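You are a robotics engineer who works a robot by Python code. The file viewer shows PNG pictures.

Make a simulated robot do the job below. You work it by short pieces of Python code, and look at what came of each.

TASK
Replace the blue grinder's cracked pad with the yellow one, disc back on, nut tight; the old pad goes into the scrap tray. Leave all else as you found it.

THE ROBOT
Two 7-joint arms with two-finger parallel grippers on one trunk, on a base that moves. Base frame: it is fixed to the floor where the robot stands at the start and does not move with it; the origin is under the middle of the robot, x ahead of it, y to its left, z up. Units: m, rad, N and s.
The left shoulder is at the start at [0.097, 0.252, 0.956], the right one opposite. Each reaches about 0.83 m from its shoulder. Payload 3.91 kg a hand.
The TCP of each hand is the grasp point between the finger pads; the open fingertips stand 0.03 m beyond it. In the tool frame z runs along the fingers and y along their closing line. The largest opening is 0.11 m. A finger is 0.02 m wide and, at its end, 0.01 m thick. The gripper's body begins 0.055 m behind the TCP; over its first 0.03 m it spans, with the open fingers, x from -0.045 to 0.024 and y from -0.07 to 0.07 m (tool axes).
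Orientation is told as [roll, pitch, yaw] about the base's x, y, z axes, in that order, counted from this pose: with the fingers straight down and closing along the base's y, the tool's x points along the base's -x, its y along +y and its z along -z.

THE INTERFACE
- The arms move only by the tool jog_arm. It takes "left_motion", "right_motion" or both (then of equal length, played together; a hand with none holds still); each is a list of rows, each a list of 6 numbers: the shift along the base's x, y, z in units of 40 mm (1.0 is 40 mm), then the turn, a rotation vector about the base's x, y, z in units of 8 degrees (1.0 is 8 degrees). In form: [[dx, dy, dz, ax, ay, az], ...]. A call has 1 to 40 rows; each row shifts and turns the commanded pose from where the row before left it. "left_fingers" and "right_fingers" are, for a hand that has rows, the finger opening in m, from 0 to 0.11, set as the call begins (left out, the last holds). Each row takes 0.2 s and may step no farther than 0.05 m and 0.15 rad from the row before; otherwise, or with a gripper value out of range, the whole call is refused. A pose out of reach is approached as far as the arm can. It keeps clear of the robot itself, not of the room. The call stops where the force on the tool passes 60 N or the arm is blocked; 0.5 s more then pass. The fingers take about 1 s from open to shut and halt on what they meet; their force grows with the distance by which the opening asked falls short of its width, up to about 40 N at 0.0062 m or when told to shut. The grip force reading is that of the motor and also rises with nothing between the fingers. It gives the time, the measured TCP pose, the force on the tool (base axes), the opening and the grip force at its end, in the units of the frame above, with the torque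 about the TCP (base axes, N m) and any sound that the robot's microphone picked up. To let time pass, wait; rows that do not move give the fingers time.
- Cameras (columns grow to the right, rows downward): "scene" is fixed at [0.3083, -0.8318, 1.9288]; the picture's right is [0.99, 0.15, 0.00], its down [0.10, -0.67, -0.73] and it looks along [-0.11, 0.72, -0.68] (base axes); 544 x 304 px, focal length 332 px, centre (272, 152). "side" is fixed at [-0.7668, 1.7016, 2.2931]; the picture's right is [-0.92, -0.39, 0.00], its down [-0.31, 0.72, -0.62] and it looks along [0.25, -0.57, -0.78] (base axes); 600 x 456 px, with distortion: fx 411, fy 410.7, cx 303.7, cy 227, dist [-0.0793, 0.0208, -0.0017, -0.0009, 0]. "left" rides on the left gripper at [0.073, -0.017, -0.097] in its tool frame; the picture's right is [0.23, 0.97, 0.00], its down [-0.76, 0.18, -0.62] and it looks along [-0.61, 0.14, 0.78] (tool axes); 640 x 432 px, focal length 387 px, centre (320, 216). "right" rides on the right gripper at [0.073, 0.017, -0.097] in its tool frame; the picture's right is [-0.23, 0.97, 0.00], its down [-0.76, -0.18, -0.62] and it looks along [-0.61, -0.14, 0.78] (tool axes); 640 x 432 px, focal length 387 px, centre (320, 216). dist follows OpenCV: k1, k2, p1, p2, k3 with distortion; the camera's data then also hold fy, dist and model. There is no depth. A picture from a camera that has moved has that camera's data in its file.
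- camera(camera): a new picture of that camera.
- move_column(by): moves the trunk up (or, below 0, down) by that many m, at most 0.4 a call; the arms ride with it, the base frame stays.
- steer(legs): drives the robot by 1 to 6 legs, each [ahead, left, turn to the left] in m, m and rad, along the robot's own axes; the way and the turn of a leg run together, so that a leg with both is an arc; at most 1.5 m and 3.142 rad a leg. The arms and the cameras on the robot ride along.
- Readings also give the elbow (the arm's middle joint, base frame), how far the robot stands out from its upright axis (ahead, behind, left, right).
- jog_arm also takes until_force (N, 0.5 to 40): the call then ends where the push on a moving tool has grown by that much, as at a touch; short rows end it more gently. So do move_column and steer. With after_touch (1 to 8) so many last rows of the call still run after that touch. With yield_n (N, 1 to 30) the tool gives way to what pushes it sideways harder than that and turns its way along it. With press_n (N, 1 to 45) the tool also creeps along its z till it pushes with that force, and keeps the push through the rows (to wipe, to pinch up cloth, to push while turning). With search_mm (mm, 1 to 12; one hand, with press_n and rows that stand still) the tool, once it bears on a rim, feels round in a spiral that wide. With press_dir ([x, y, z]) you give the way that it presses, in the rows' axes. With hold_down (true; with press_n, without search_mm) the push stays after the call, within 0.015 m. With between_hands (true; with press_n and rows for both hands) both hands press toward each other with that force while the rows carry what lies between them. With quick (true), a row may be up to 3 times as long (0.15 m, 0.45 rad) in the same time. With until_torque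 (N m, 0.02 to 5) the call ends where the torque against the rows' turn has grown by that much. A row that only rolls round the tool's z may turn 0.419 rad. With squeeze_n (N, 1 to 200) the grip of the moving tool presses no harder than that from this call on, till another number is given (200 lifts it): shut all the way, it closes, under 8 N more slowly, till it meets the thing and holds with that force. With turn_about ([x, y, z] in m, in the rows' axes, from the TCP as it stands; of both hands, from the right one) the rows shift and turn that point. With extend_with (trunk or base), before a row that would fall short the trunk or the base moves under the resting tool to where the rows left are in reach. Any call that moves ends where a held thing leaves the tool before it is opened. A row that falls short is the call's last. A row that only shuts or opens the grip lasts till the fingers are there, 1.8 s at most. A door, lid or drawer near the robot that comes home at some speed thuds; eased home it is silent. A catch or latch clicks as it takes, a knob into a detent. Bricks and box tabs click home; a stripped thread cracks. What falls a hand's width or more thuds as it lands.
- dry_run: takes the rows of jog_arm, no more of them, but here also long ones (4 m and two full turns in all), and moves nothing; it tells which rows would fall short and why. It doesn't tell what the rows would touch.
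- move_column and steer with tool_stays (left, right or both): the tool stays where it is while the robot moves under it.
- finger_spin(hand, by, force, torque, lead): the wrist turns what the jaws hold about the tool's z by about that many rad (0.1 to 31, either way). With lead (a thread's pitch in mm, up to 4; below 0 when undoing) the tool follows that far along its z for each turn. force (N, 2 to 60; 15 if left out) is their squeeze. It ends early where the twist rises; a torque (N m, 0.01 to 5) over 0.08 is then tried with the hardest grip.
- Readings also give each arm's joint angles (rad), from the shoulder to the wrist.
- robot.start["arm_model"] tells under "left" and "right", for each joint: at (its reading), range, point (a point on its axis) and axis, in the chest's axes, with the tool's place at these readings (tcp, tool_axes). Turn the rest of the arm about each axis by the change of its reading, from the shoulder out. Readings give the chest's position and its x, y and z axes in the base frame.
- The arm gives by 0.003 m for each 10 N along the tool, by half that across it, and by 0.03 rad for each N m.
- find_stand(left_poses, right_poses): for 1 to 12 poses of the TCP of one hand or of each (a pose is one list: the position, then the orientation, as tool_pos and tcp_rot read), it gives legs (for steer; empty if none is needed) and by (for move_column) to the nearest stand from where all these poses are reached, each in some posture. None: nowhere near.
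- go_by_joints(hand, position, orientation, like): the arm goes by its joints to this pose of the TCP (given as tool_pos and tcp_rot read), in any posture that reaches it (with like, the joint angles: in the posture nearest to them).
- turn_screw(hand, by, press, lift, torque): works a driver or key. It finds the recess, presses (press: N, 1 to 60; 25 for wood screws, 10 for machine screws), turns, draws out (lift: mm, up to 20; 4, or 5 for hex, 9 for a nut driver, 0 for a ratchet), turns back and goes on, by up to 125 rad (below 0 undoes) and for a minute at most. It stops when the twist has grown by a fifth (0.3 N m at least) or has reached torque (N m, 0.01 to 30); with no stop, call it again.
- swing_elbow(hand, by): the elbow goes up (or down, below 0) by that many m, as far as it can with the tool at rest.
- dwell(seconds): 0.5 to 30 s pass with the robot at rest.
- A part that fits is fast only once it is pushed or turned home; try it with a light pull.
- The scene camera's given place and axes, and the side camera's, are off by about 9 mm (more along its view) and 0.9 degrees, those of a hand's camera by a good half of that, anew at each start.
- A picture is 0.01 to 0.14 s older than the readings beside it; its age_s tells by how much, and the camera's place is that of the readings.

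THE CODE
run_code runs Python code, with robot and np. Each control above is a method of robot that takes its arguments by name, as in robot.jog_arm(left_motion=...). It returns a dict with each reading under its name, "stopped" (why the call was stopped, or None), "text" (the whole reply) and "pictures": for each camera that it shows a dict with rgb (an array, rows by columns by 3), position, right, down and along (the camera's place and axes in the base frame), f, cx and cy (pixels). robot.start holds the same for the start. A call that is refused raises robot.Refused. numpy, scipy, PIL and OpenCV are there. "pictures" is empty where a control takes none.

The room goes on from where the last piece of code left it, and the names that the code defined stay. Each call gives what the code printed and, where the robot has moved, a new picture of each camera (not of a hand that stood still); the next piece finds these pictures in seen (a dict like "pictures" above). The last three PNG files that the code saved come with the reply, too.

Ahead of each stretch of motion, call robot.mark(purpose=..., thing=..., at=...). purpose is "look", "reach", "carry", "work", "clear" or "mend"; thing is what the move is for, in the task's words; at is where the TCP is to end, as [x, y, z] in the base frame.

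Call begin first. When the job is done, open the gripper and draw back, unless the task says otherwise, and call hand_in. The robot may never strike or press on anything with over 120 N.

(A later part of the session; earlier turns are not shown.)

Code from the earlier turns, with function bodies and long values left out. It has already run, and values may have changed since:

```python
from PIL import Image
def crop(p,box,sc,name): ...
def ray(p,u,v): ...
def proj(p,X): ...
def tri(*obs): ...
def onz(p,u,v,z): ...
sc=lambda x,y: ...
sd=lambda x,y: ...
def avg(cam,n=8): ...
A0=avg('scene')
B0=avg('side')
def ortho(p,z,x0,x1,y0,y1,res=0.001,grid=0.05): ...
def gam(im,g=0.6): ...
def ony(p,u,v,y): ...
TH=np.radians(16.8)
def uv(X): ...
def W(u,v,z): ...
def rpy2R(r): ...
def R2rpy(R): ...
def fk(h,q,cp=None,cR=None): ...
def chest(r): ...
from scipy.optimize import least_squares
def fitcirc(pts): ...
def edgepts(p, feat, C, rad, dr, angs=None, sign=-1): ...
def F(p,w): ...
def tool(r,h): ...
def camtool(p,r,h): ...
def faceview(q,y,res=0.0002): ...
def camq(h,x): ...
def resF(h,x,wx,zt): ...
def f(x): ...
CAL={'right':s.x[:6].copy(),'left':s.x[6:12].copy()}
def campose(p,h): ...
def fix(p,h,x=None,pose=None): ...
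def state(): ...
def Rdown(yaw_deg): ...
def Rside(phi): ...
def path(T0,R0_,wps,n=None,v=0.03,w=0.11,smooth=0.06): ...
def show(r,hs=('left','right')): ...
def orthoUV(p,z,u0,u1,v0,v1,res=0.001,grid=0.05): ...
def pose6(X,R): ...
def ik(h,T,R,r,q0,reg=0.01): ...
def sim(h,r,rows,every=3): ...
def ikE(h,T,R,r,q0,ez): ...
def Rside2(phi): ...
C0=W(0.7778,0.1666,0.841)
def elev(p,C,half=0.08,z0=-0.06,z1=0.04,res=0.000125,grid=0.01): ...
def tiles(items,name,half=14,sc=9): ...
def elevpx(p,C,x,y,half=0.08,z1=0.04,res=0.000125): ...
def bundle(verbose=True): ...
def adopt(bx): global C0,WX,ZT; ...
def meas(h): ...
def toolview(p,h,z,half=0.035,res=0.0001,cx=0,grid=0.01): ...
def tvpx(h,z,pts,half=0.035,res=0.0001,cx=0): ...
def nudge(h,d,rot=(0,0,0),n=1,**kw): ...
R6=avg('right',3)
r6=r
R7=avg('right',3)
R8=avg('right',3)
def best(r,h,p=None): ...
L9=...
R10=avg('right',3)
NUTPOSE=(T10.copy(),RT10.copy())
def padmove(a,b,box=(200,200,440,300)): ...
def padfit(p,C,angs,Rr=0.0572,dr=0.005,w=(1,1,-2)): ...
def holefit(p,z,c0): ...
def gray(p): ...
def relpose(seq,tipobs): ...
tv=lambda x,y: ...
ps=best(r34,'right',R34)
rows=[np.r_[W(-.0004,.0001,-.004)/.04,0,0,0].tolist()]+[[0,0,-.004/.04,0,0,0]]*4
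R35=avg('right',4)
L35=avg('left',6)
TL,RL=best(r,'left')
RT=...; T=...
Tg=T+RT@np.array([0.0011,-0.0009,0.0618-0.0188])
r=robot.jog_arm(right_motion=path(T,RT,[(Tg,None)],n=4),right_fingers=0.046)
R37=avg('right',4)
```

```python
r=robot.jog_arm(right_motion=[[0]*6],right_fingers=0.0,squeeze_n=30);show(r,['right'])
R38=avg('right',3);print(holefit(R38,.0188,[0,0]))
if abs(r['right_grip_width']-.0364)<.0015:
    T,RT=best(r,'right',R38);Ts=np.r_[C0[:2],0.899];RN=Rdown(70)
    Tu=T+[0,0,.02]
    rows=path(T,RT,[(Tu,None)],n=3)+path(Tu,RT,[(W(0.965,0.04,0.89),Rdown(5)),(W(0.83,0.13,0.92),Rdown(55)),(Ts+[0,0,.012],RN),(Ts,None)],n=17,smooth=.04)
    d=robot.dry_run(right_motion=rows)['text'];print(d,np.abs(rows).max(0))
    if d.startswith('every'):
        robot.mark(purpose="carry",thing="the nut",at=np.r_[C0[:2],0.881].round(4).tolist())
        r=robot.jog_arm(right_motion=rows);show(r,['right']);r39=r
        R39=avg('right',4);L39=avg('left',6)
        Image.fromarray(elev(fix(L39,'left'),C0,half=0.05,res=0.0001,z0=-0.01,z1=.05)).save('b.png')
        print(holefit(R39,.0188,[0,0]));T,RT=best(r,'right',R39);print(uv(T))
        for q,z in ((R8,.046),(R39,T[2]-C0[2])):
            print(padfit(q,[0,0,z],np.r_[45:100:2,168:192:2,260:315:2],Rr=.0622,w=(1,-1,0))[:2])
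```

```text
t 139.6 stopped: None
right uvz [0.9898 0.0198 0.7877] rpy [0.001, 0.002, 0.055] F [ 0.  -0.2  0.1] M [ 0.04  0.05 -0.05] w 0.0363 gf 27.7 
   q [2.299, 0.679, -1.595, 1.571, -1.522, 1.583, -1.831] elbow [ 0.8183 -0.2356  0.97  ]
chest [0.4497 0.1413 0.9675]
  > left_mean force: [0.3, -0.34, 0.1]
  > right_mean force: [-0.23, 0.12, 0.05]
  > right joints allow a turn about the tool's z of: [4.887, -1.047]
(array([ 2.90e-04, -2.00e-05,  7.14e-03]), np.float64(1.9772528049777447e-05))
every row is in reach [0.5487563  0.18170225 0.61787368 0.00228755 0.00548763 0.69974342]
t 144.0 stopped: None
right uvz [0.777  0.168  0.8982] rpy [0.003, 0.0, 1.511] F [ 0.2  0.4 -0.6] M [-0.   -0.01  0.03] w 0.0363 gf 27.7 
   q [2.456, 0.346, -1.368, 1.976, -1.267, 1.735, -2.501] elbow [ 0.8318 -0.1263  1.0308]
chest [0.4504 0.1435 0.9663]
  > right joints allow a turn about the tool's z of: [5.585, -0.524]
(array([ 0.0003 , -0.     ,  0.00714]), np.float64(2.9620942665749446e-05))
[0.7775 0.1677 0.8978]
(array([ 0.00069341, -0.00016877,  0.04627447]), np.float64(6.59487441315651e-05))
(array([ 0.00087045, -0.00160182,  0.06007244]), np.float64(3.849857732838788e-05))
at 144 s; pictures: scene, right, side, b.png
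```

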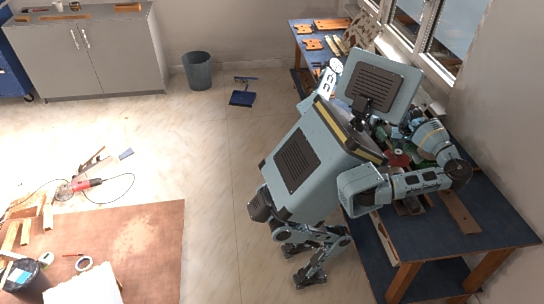

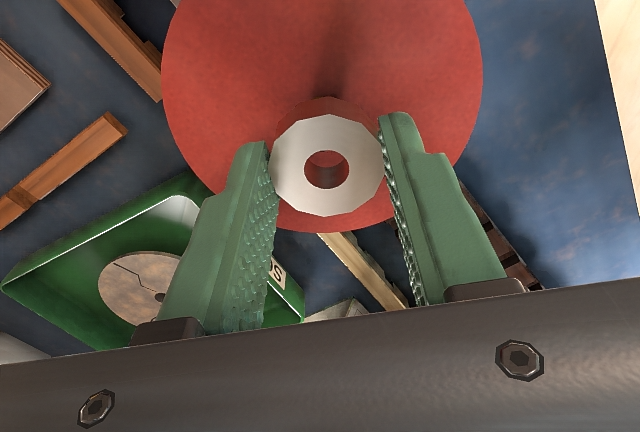

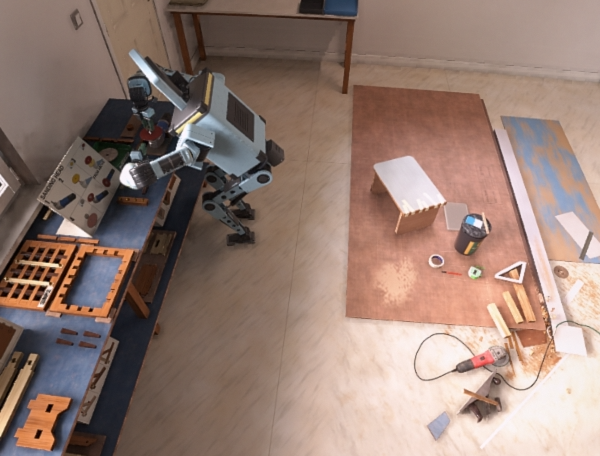

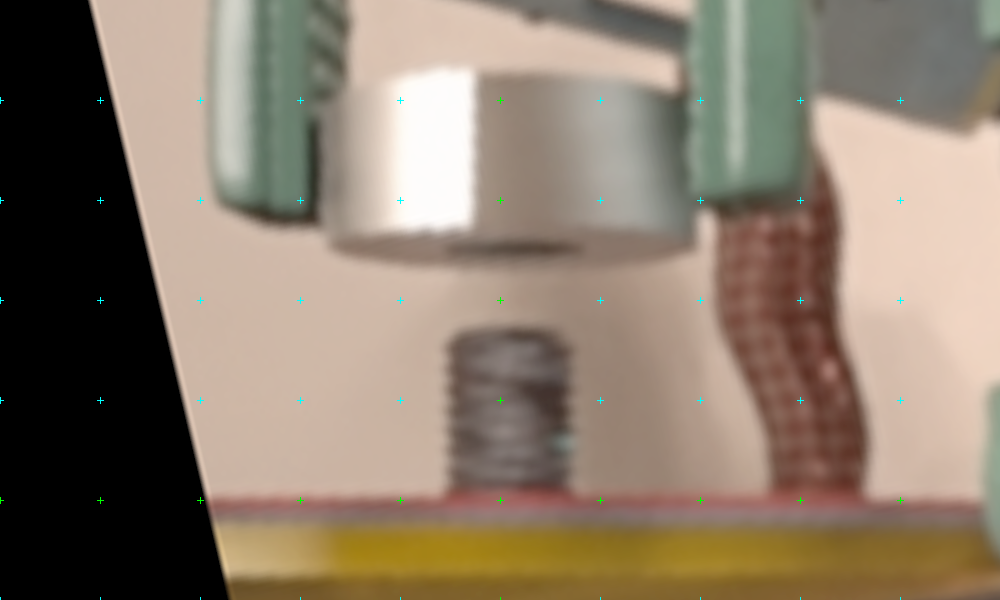

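```python
rows=[np.r_[(RT@[0.0003,-0.0003,0]+[0,0,-.004])/.04,0,0,0].tolist()]+[[0,0,-.003/.04,0,0,0]]*3+[[0,0,-.0012/.04,0,0,0]]*8
r=robot.jog_arm(right_motion=rows,until_force=4);show(r,['right']);r40=r
R40=avg('right',4);L40=avg('left',6)
Image.fromarray(elev(fix(L40,'left'),C0,half=0.05,res=0.0001,z0=-0.01,z1=.05)).save('b.png')
Image.fromarray(np.hstack([toolview(q,'right',.0188) for q in (R8,R40)])).save('a.png')
```

```text
t 146.0 stopped: stopped in row 8 (right hand): the force on the tool changed by as much as was asked; the commanded pose now lies on the row's line, as far along as the tool got
right uvz [0.7759 0.1678 0.8836] rpy [0.003, 0.002, 1.508] F [ 0.2 -2.5 -2.1] M [-0.06  0.01  0.01] w 0.0363 gf 28.3 
   q [2.436, 0.349, -1.401, 1.991, -1.295, 1.707, -2.499] elbow [ 0.8365 -0.1289  1.0245]
chest [0.4503 0.142  0.9667]
  > right joints allow a turn about the tool's z of: [5.585, -0.524]
  > stopped in row 8 (right hand): the force on the tool changed by as much as was asked; the commanded pose now lies on the row's line, as far along as the tool got
at 146 s; pictures: scene, right, side, b.png, a.png
```

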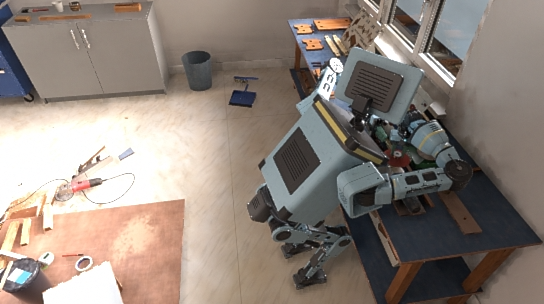

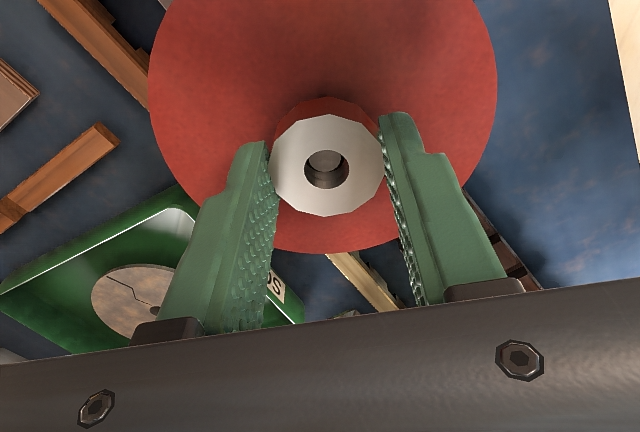

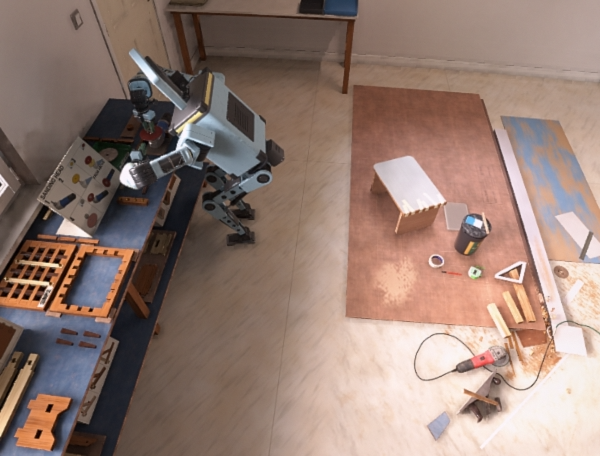

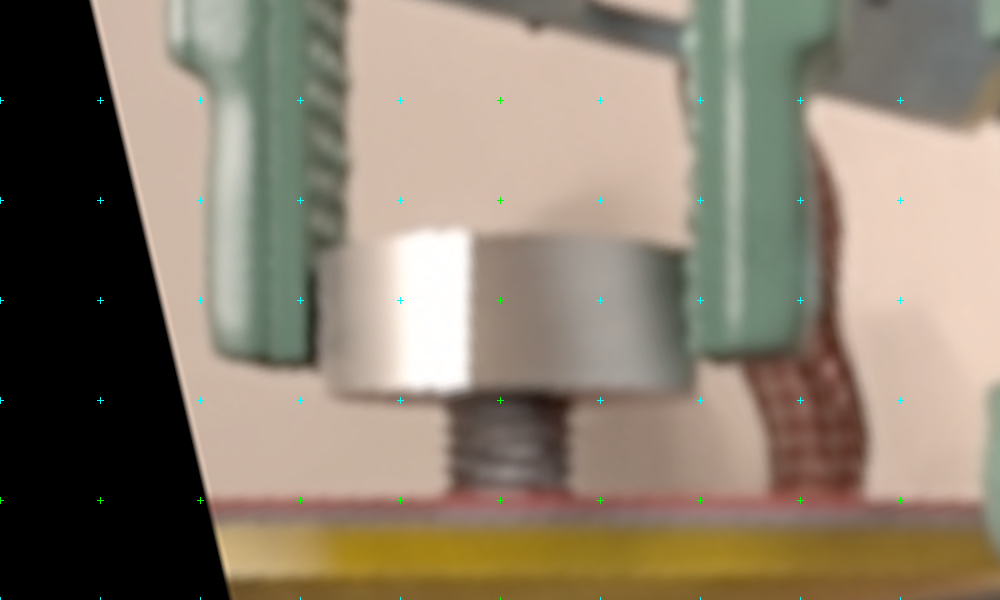

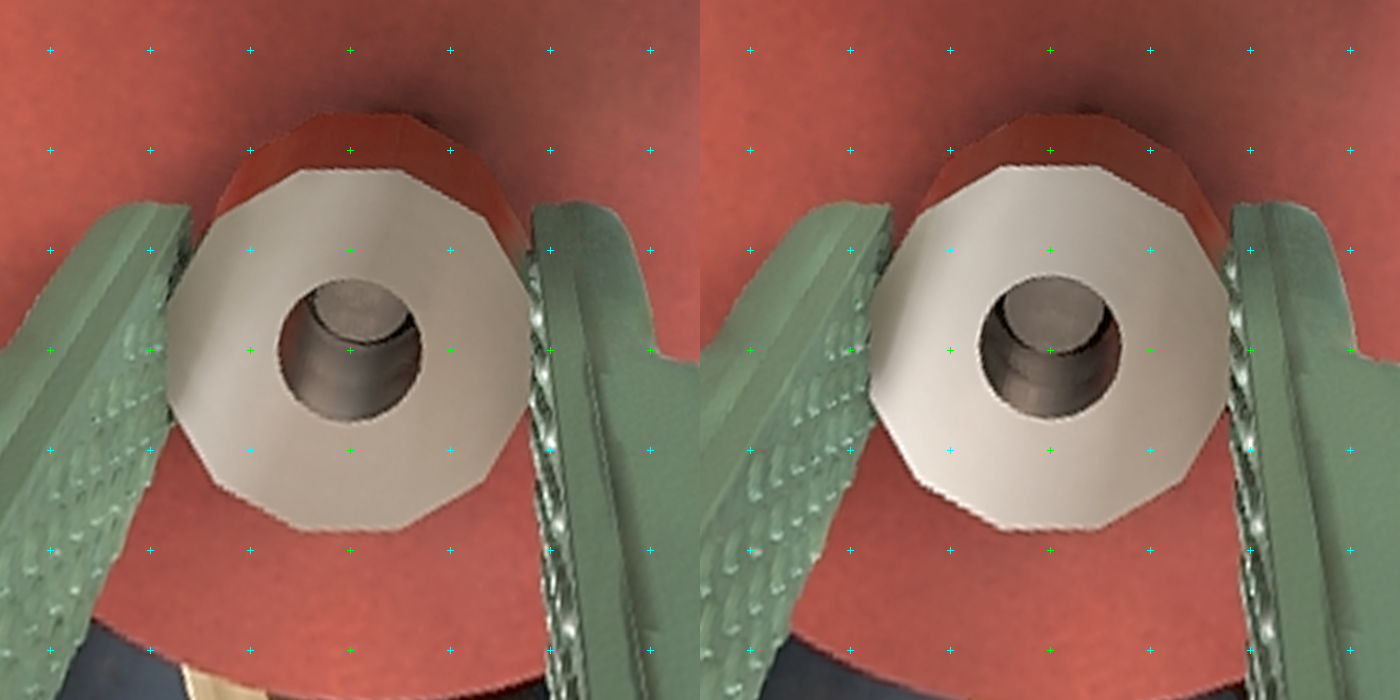

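```python
robot.mark(purpose="work",thing="the nut",at=np.r_[C0[:2],0.872].round(4).tolist())
rows=[np.r_[W(0,-.0005,0)/.04,0,0,-1].tolist()]+[[0,0,0,0,0,-1.75]]*8
r=robot.jog_arm(right_motion=rows,press_n=4);show(r,['right']);r41=r
R41=avg('right',4);L41=avg('left',6)
Image.fromarray(elev(fix(L41,'left'),C0,half=0.05,res=0.0001,z0=-0.01,z1=.05)).save('b.png')
Image.fromarray(np.hstack([toolview(q,'right',.0188) for q in (R40,R41)])).save('a.png')
```

```text
t 148.2 stopped: None
right uvz [0.7761 0.166  0.8798] rpy [-0.001, -0.007, -0.579] F [ 3.5 -4.1  2.8] M [-0.28  0.08  0.04] w 0.0363 gf 28.9 
   q [2.559, 0.36, -1.538, 2.0, -1.239, 1.587, -0.442] elbow [ 0.827  -0.1356  1.0567]
chest [0.4505 0.142  0.9667]
  > right joints allow a turn about the tool's z of: [3.491, -2.618]
at 148 s; pictures: scene, right, side, b.png, a.png
```

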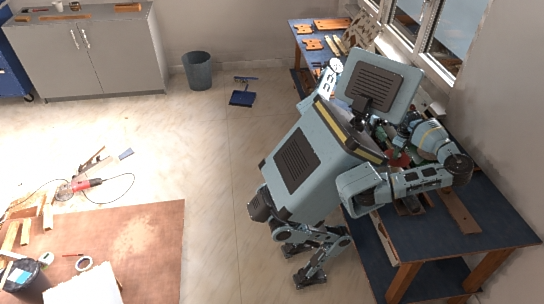

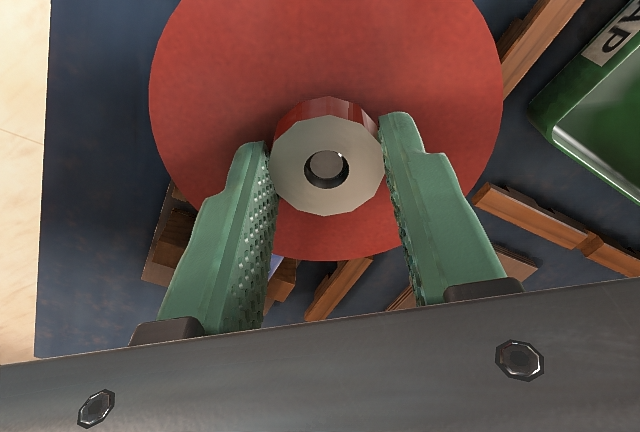

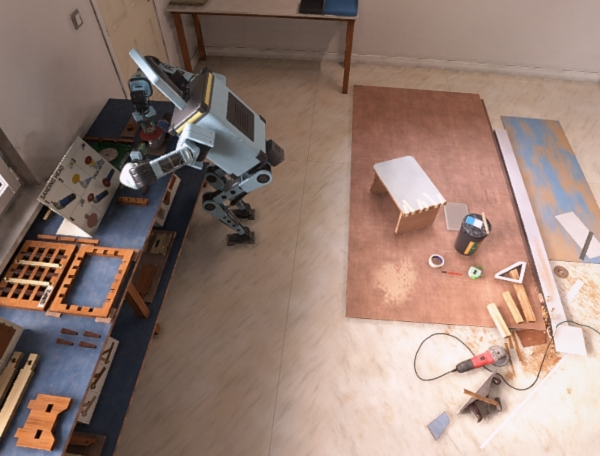

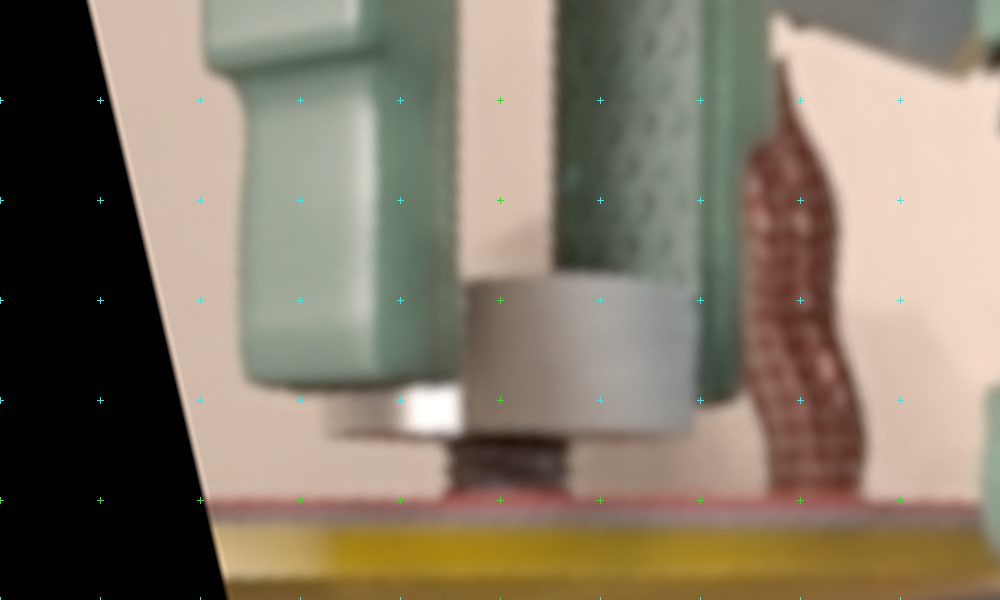

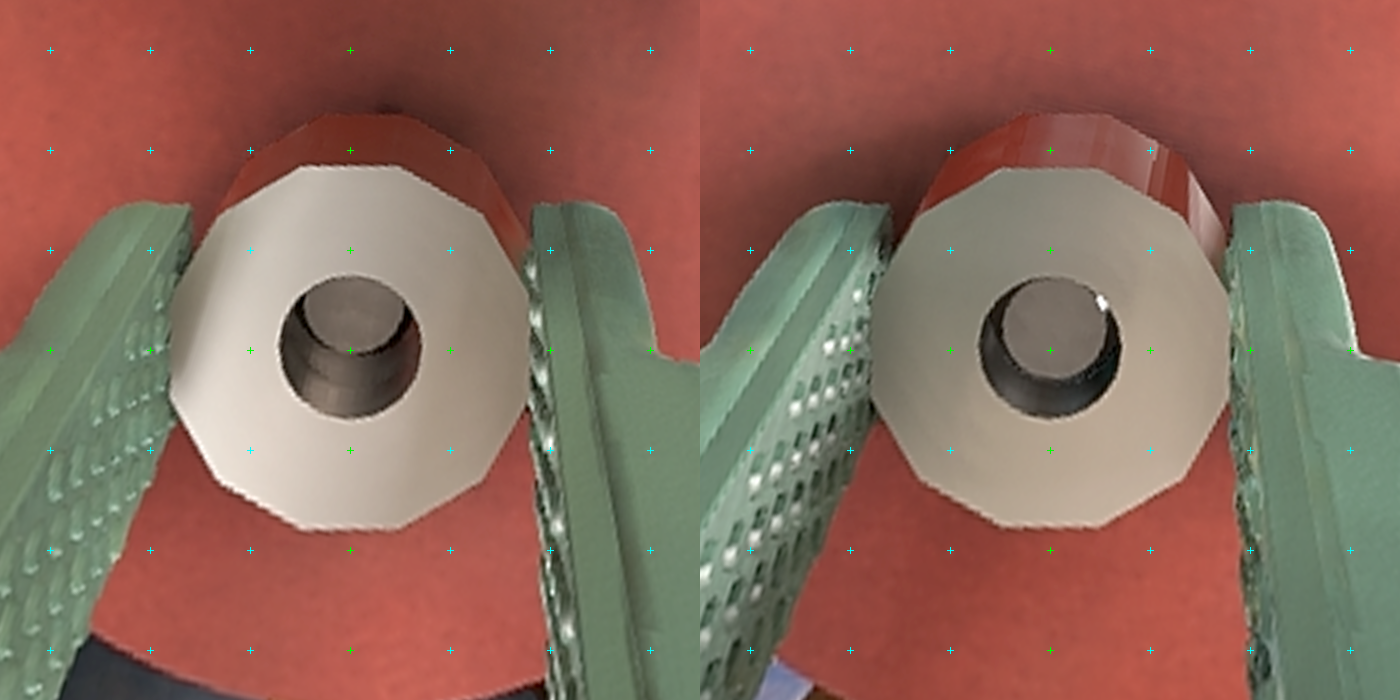

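```python
r=nudge('right',W(.0004,-.0005,0),squeeze_n=200);show(r,['right'])
r=robot.finger_spin(hand='right',by=31,force=20,torque=1.0,lead=2);show(r,['right']);r42=r
R42=avg('right',4);L42=avg('left',6)
Image.fromarray(elev(fix(L42,'left'),C0,half=0.05,res=0.0001,z0=-0.035,z1=.035)).save('b.png')
Image.fromarray(np.hstack([toolview(q,'right',.0188) for q in (R6,R42)])).save('a.png')
```

```text
t 148.7 stopped: None
right uvz [0.7761 0.166  0.8798] rpy [-0.001, -0.007, -0.581] F [ 3.2 -3.   2.5] M [-0.24  0.06  0.05] w 0.0361 gf 39.6 
   q [2.559, 0.36, -1.538, 2.0, -1.239, 1.587, -0.442] elbow [ 0.827  -0.1356  1.0567]
chest [0.4505 0.142  0.9667]
  > right joints allow a turn about the tool's z of: [3.491, -2.618]
t 214.2 stopped: it turns too hard, or the strokes slip, at about 0.76 N m
right uvz [0.7776 0.1668 0.8724] rpy [0.002, -0.005, -2.009] F [ 0.3 -0.5 -1. ] M [-0.01  0.    0.02] w 0.0558 gf 0.2 
   q [2.166, 0.284, -1.157, 2.007, -1.459, 1.96, 1.073] elbow [ 0.8443 -0.1094  0.9445]
chest [0.4502 0.1422 0.9668]
  > left_mean force: [-0.04, 0.06, -0.19]
  > right_mean force: [-0.53, -0.04, -0.07]
  > fingers rolled: 26.04
  > strokes: 11
at 214 s; pictures: scene, right, side, b.png, a.png
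```

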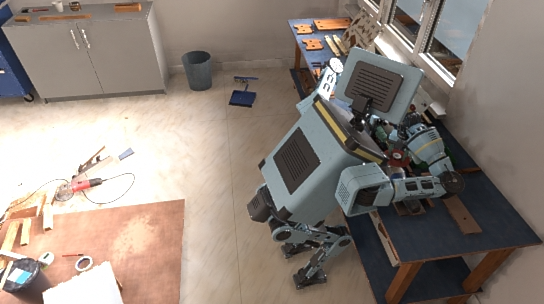

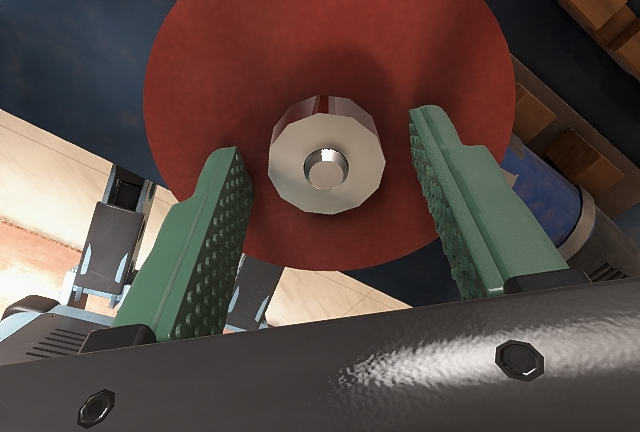

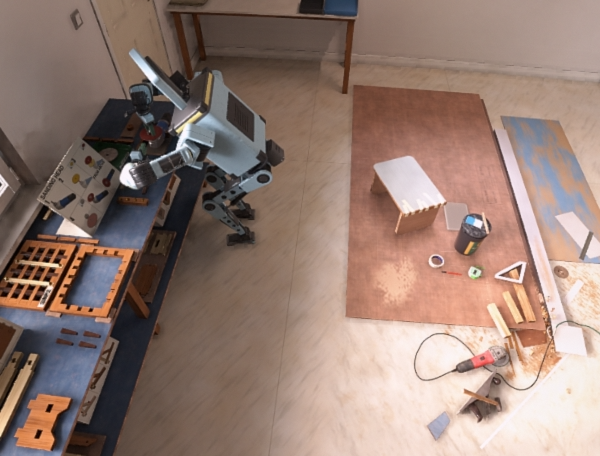

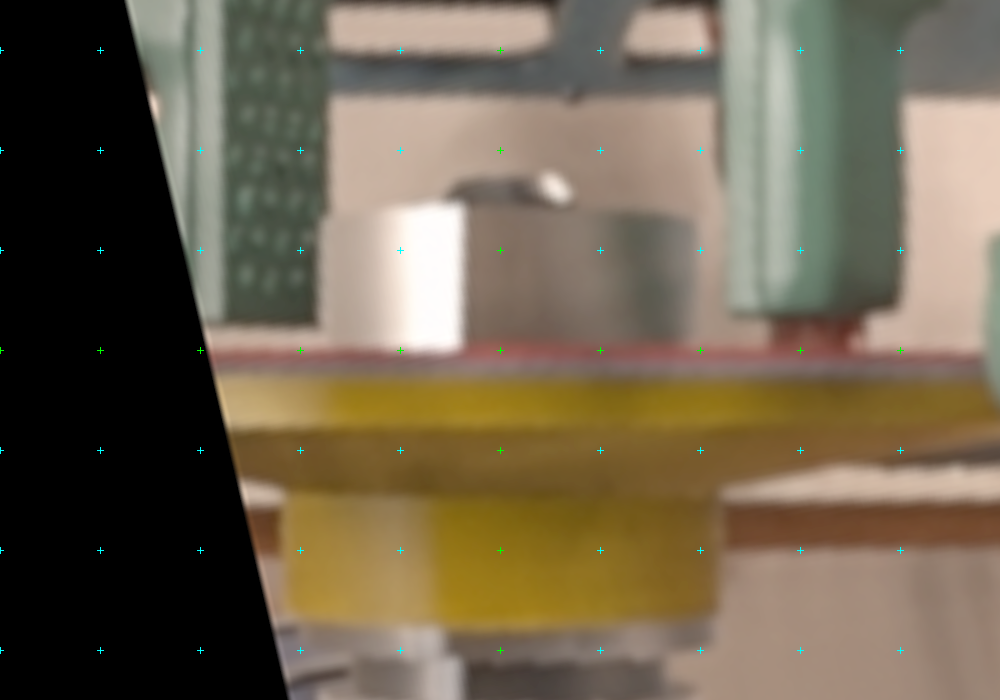

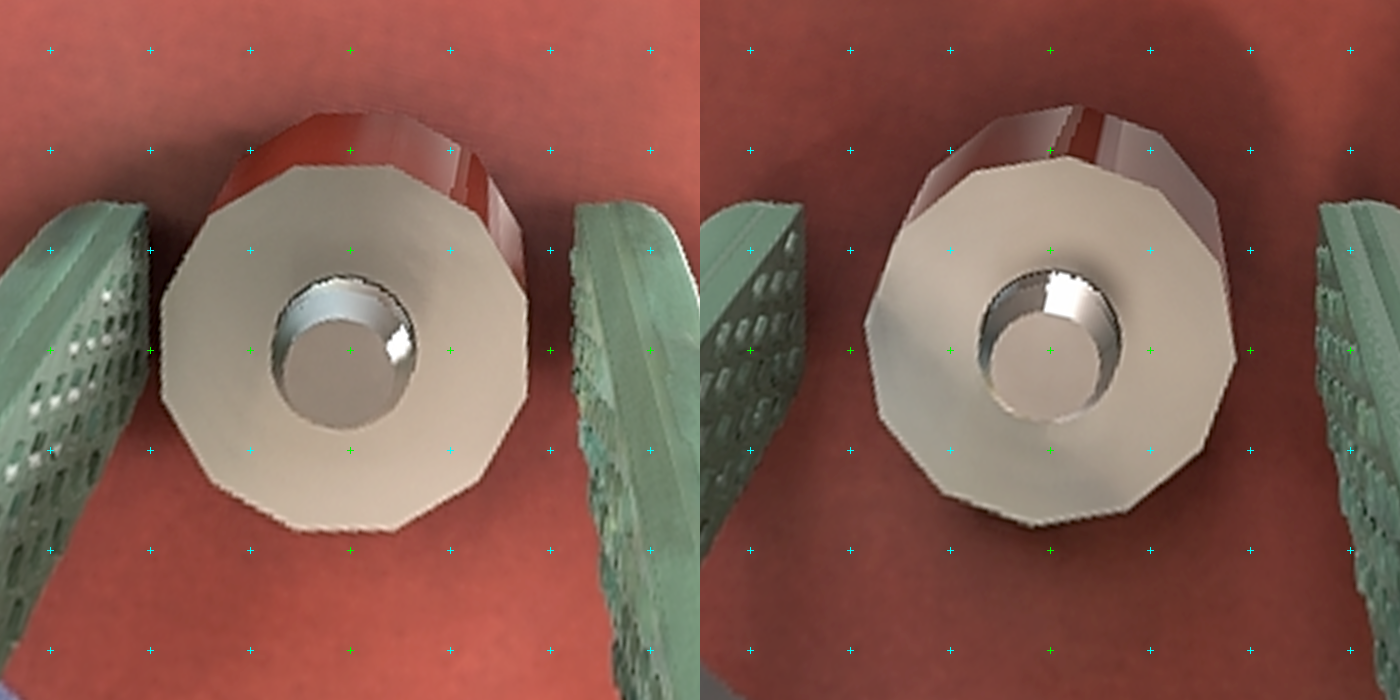

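```python
R42=avg('right',8)
ims=[toolview(q,'right',.0188,half=0.021,res=0.00007,grid=0.005) for q in (R6,R42)]
Image.fromarray(np.hstack(ims)).save('a.png')
q=camq('right',CAL['right'])
for nm,p,a0 in (('start',R6,15),('half undone',R7,15),('now',R42,5.2)):
    out=[]
    g=p['rgb'].astype(float);feat=g[...,1]/(g[...,0]+5)
    e,_=edgepts(q,feat,[0,0,.0188],.0186,.0018,angs=np.radians(np.arange(100,262,2)))
    e2,_=edgepts(q,g[...,1],[0,0,.0188],.0186,.0016,angs=np.radians(np.arange(-60,-5,2)))
    E=np.vstack([e,e2])[:,:2]
    def f(x):
        d=E-x[:2];a=np.arctan2(d[:,1],d[:,0])-x[3];a=(a%(np.pi/6))-np.pi/12
        return np.linalg.norm(d,axis=1)*np.cos(a)-x[2]
    s=least_squares(f,[0,0,.0183,np.radians(a0)],loss='soft_l1',f_scale=.0001,x_scale=[.001,.001,.001,.1]).x
    zn=q['position'][2]+(.0188-q['position'][2])*.01835/s[2]
    D=padfit(p,[0,0,.034],np.r_[55:85:2,168:192:2,272:305:2],Rr=.0622,w=(1,-1,0))[0]
    print(nm,s.round(5),'nut top',round(zn,5),'disc',D.round(5),'diff',round(D[2]-zn,5))
```

```text
start [ 2.2000e-04 -6.4000e-04  1.8290e-02  2.5691e-01] nut top 0.01916 disc [ 0.00021 -0.0007   0.03309] diff 0.01393
half undone [ 2.6000e-04 -2.2000e-04  1.8130e-02  2.6212e-01] nut top 0.02005 disc [ 0.00036 -0.00045  0.03479] diff 0.01475
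now [ 9.0000e-04 -2.0000e-05  1.8060e-02  1.0248e-01] nut top 0.02051 disc [-0.00032  0.00056  0.03464] diff 0.01414
at 214 s; pictures: a.png
```

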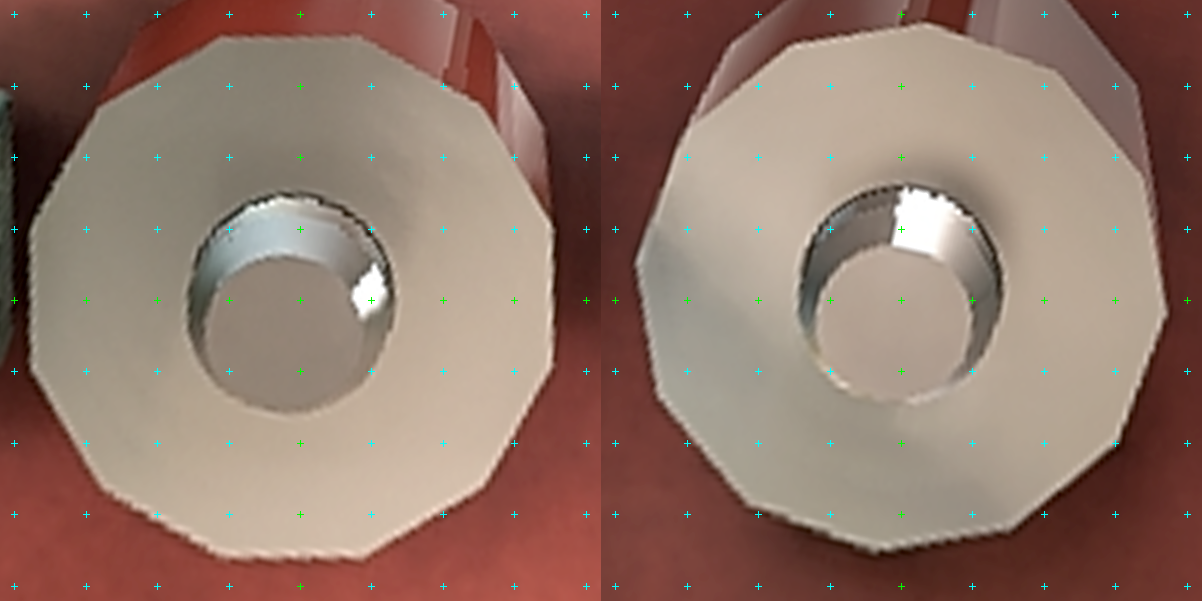

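```python
def nutang(p,r,a0=15):
    g=p['rgb'].astype(float);feat=g[...,1]/(g[...,0]+5)
    e,_=edgepts(q,feat,[0,0,.0188],.0186,.0018,angs=np.radians(np.arange(112,250,2)))
    e2,_=edgepts(q,g[...,1],[0,0,.0188],.0186,.0016,angs=np.radians(np.arange(-60,-5,2)))
    E=np.vstack([e,e2])[:,:2]
    def f(x):
        d=E-x[:2];a=np.arctan2(d[:,1],d[:,0])-x[3];a=(a%(np.pi/6))-np.pi/12
        return np.linalg.norm(d,axis=1)*np.cos(a)-x[2]
    s=min([least_squares(f,[0,0,.0183,np.radians(a)],loss='soft_l1',f_scale=.0001,x_scale=[.001,.001,.001,.1]) for a in (5,15,25)],key=lambda s:s.cost).x
    return 'in hand %.1f, in room %.1f'%(np.degrees(s[3])%30,np.degrees(r['right_tcp_rot'][2]-TH-s[3])%30)
print(nutang(R6,r6),'|',nutang(R42,r42))
robot.mark(purpose="work",thing="the nut",at=np.r_[C0[:2],0.871].round(4).tolist())
r=nudge('right',[0,0,-.0015],rot=(0,0,np.radians(9)),n=2,right_fingers=0.043)
r=robot.jog_arm(right_motion=[[0]*6],right_fingers=0.0,squeeze_n=200);show(r,['right']);r43=r;R43=avg('right',4);print(nutang(R43,r43))
r=nudge('right',[0,0,0],rot=(0,0,np.radians(-24)),n=16,until_torque=1.0);show(r,['right']);r44=r;R44=avg('right',4);print(nutang(R44,r44))
Image.fromarray(np.hstack([toolview(p,'right',.0188) for p in (R43,R44)])).save('a.png')
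```

```text
in hand 14.7, in room 1.0 | in hand 5.7, in room 12.4
t 215.6 stopped: None
right uvz [0.7769 0.1661 0.8722] rpy [0.003, -0.007, -1.853] F [-0.5 -0.8  0.1] M [-0.02 -0.02  0.  ] w 0.0365 gf 40.3 
   q [2.255, 0.318, -1.251, 2.011, -1.41, 1.862, 0.902] elbow [ 0.8446 -0.1172  0.9708]
chest [0.4502 0.1422 0.9668]
  > left_mean force: [-0.02, -0.12, -0.09]
  > right_mean force: [0.04, 0.15, -0.13]
  > right joints allow a turn about the tool's z of: [2.094, -3.84]
in hand 14.8, in room 12.3
t 219.9 stopped: None
right uvz [0.7771 0.1666 0.872 ] rpy [0.002, -0.004, -2.267] F [ 0.8  1.1 -0.2] M [0.05 0.   0.15] w 0.0369 gf 40.3 
   q [2.391, 0.351, -1.391, 2.009, -1.335, 1.721, 1.288] elbow [ 0.8378 -0.1301  1.0088]
chest [0.451  0.1419 0.9666]
  > right joints allow a turn about the tool's z of: [1.745, -4.189]
in hand 21.8, in room 11.5
at 220 s; pictures: scene, right, side, a.png
```

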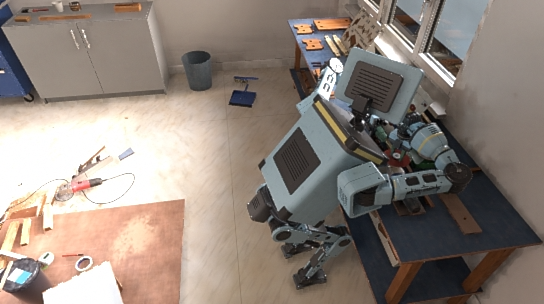

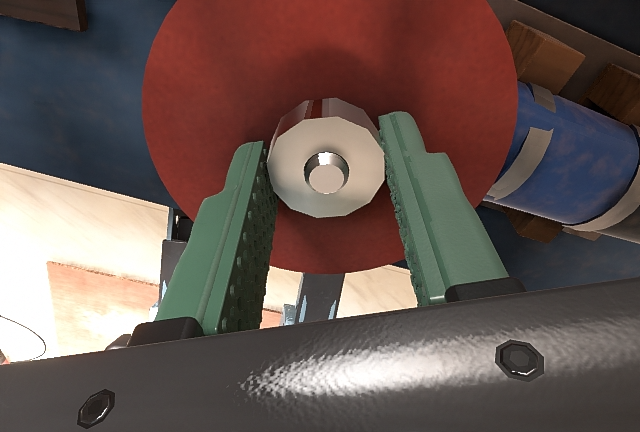

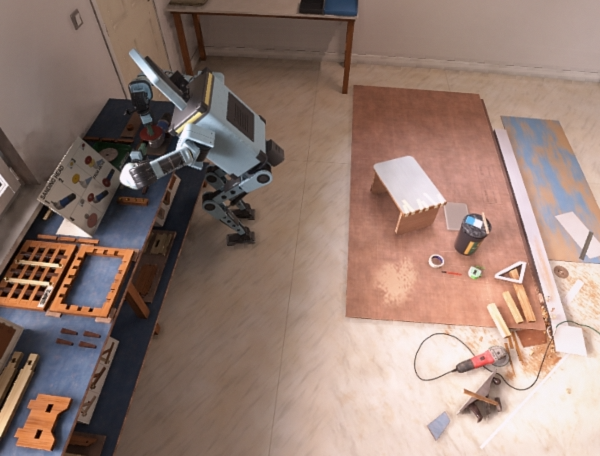

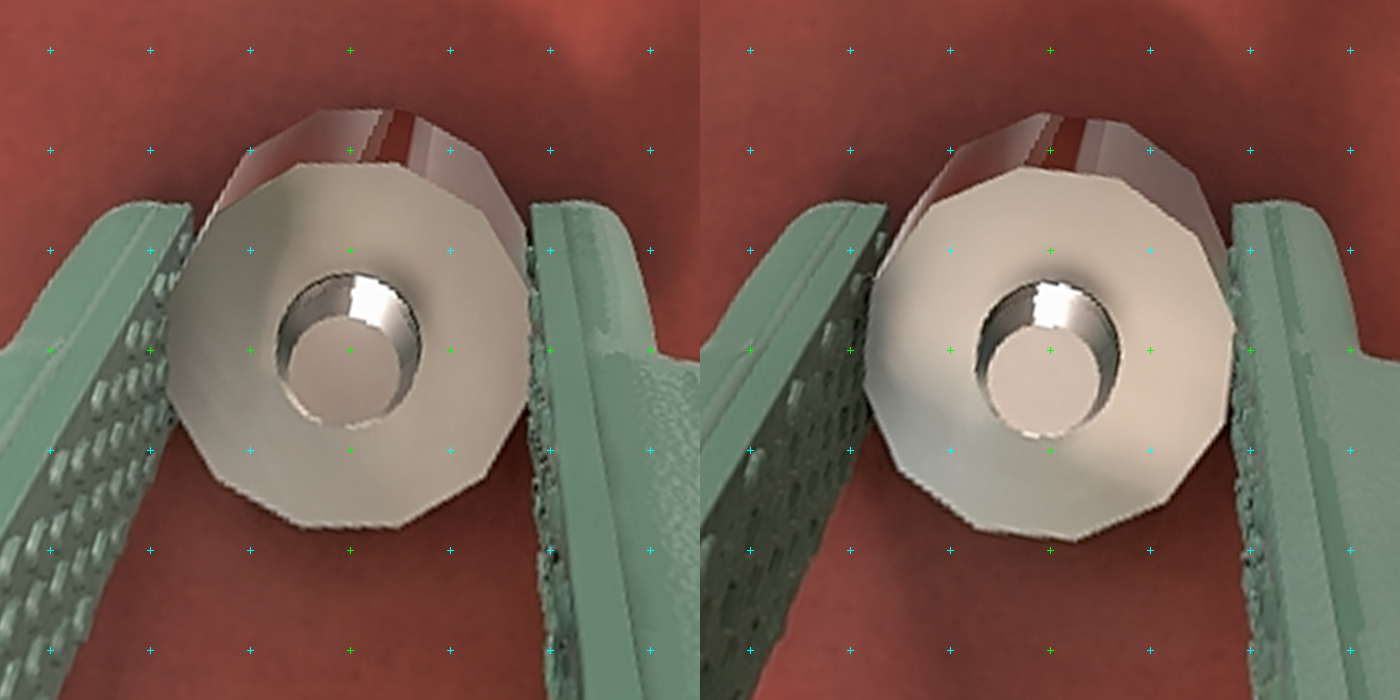

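```python
T,RT=best(r,'right',R44);TL,RL=best(r,'left')
Te=W(0.775,0.10,1.02)
rows_r=[[0]*6]+path(T,RT,[(T+[0,0,.05],None),(Te,Rdown(-70))],n=13)
rows_l=path(TL,RL,[(W(0.74,0.44,0.92),Rside2(78))],n=14)
d=robot.dry_run(right_motion=rows_r,left_motion=rows_l)['text'];print(d)
if d.startswith('every'):
    robot.mark(purpose="clear",thing="the nut",at=Te.round(4).tolist())
    r=robot.jog_arm(right_motion=rows_r,left_motion=rows_l,right_fingers=0.07);show(r)
    A9=avg('scene');B9=avg('side');L45=avg('left',4)
    Image.fromarray(gam(np.hstack([orthoUV(p,0.727,0.6,1.3,-0.35,0.8,0.0015,0) for p in (A0,A9)]))).save('a.png')
    Image.fromarray(gam(np.hstack([orthoUV(p,0.727,0.6,1.3,-0.35,0.8,0.0015,0) for p in (B0,B9)]))).save('c.png')
    Image.fromarray(elev(fix(L45,'left'),C0,half=0.08,res=0.00018,z0=-0.06,z1=.035,grid=0)).save('b.png')
```

```text
every row is in reach
t 223.0 stopped: None
left uvz [0.7415 0.4393 0.9221] rpy [1.568, 0.0, -2.639] F [ 0.4 -0.3  0.4] M [-0.04 -0.03 -0.02] w 0.0158 gf 0.0 
   q [0.255, 1.915, 0.101, 2.117, 0.415, 1.002, -0.527] elbow [0.4355 0.7161 1.0491]
right uvz [0.7761 0.0982 1.0198] rpy [-0.003, 0.001, -0.933] F [-0.4 -0.3  0.2] M [-0.02 -0.    0.05] w 0.0697 gf 0.0 
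   q [2.653, 0.49, -1.225, 1.902, -1.009, 1.923, -0.152] elbow [ 0.806  -0.1821  1.088 ]
chest [0.4498 0.143  0.9673]
  > left joints allow a turn about the tool's z of: [2.793, -4.014]
  > right joints allow a turn about the tool's z of: [3.316, -1.047]
at 223 s; pictures: scene, right, left, side, a.png, c.png, b.png
```

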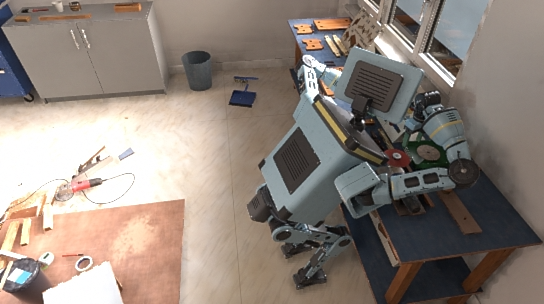

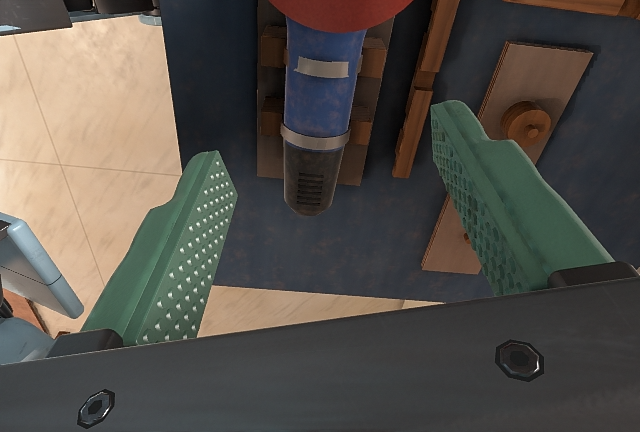

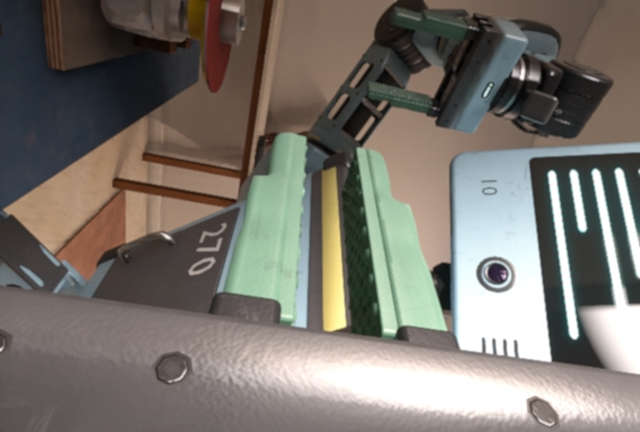

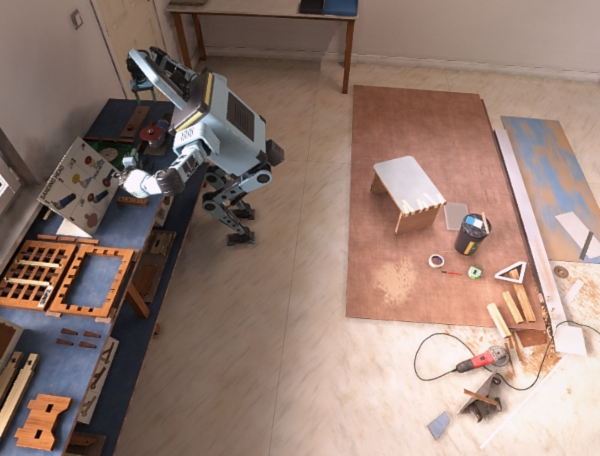

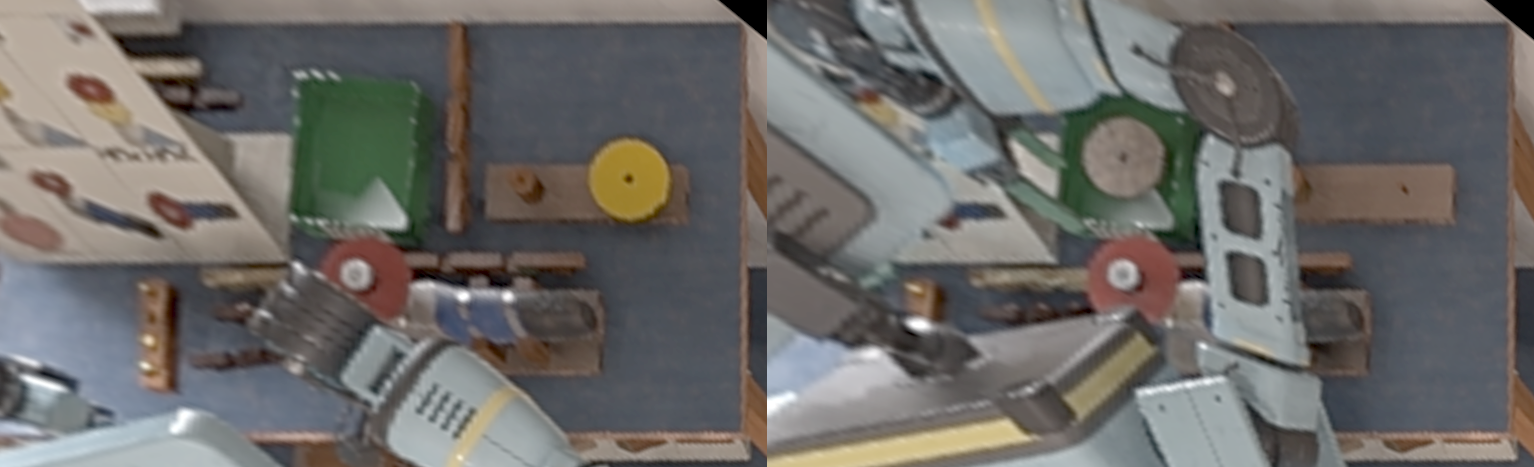

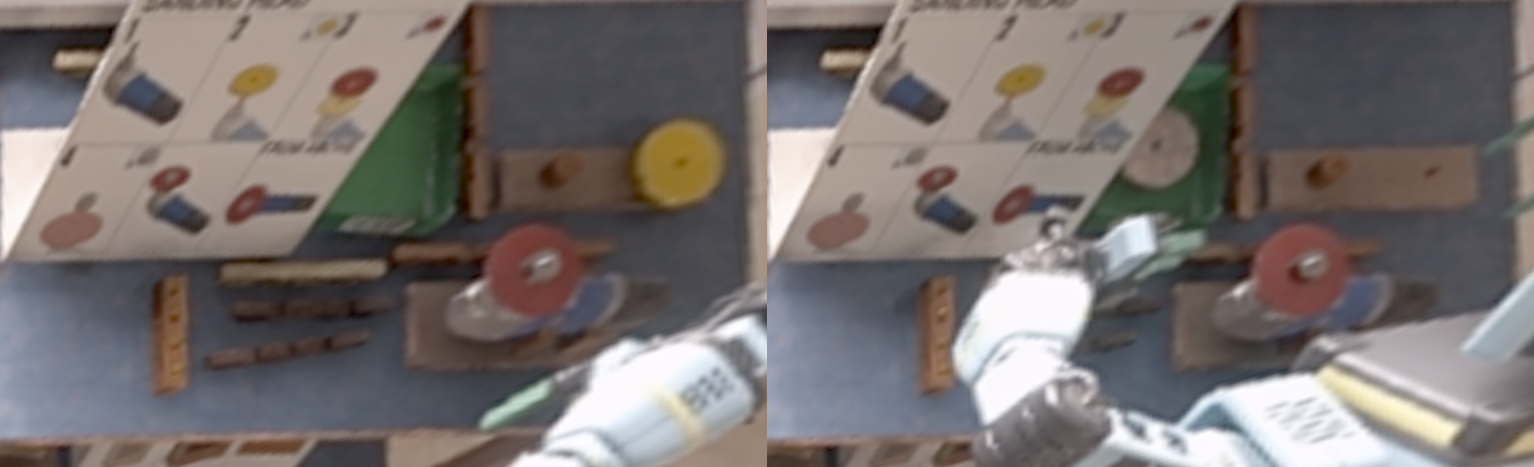

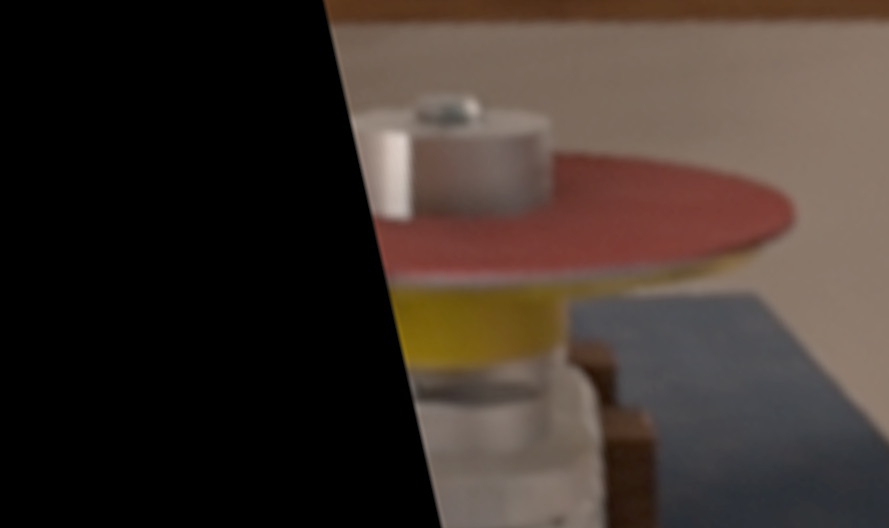

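Request:
hand_in()

```text
Handed in.
```

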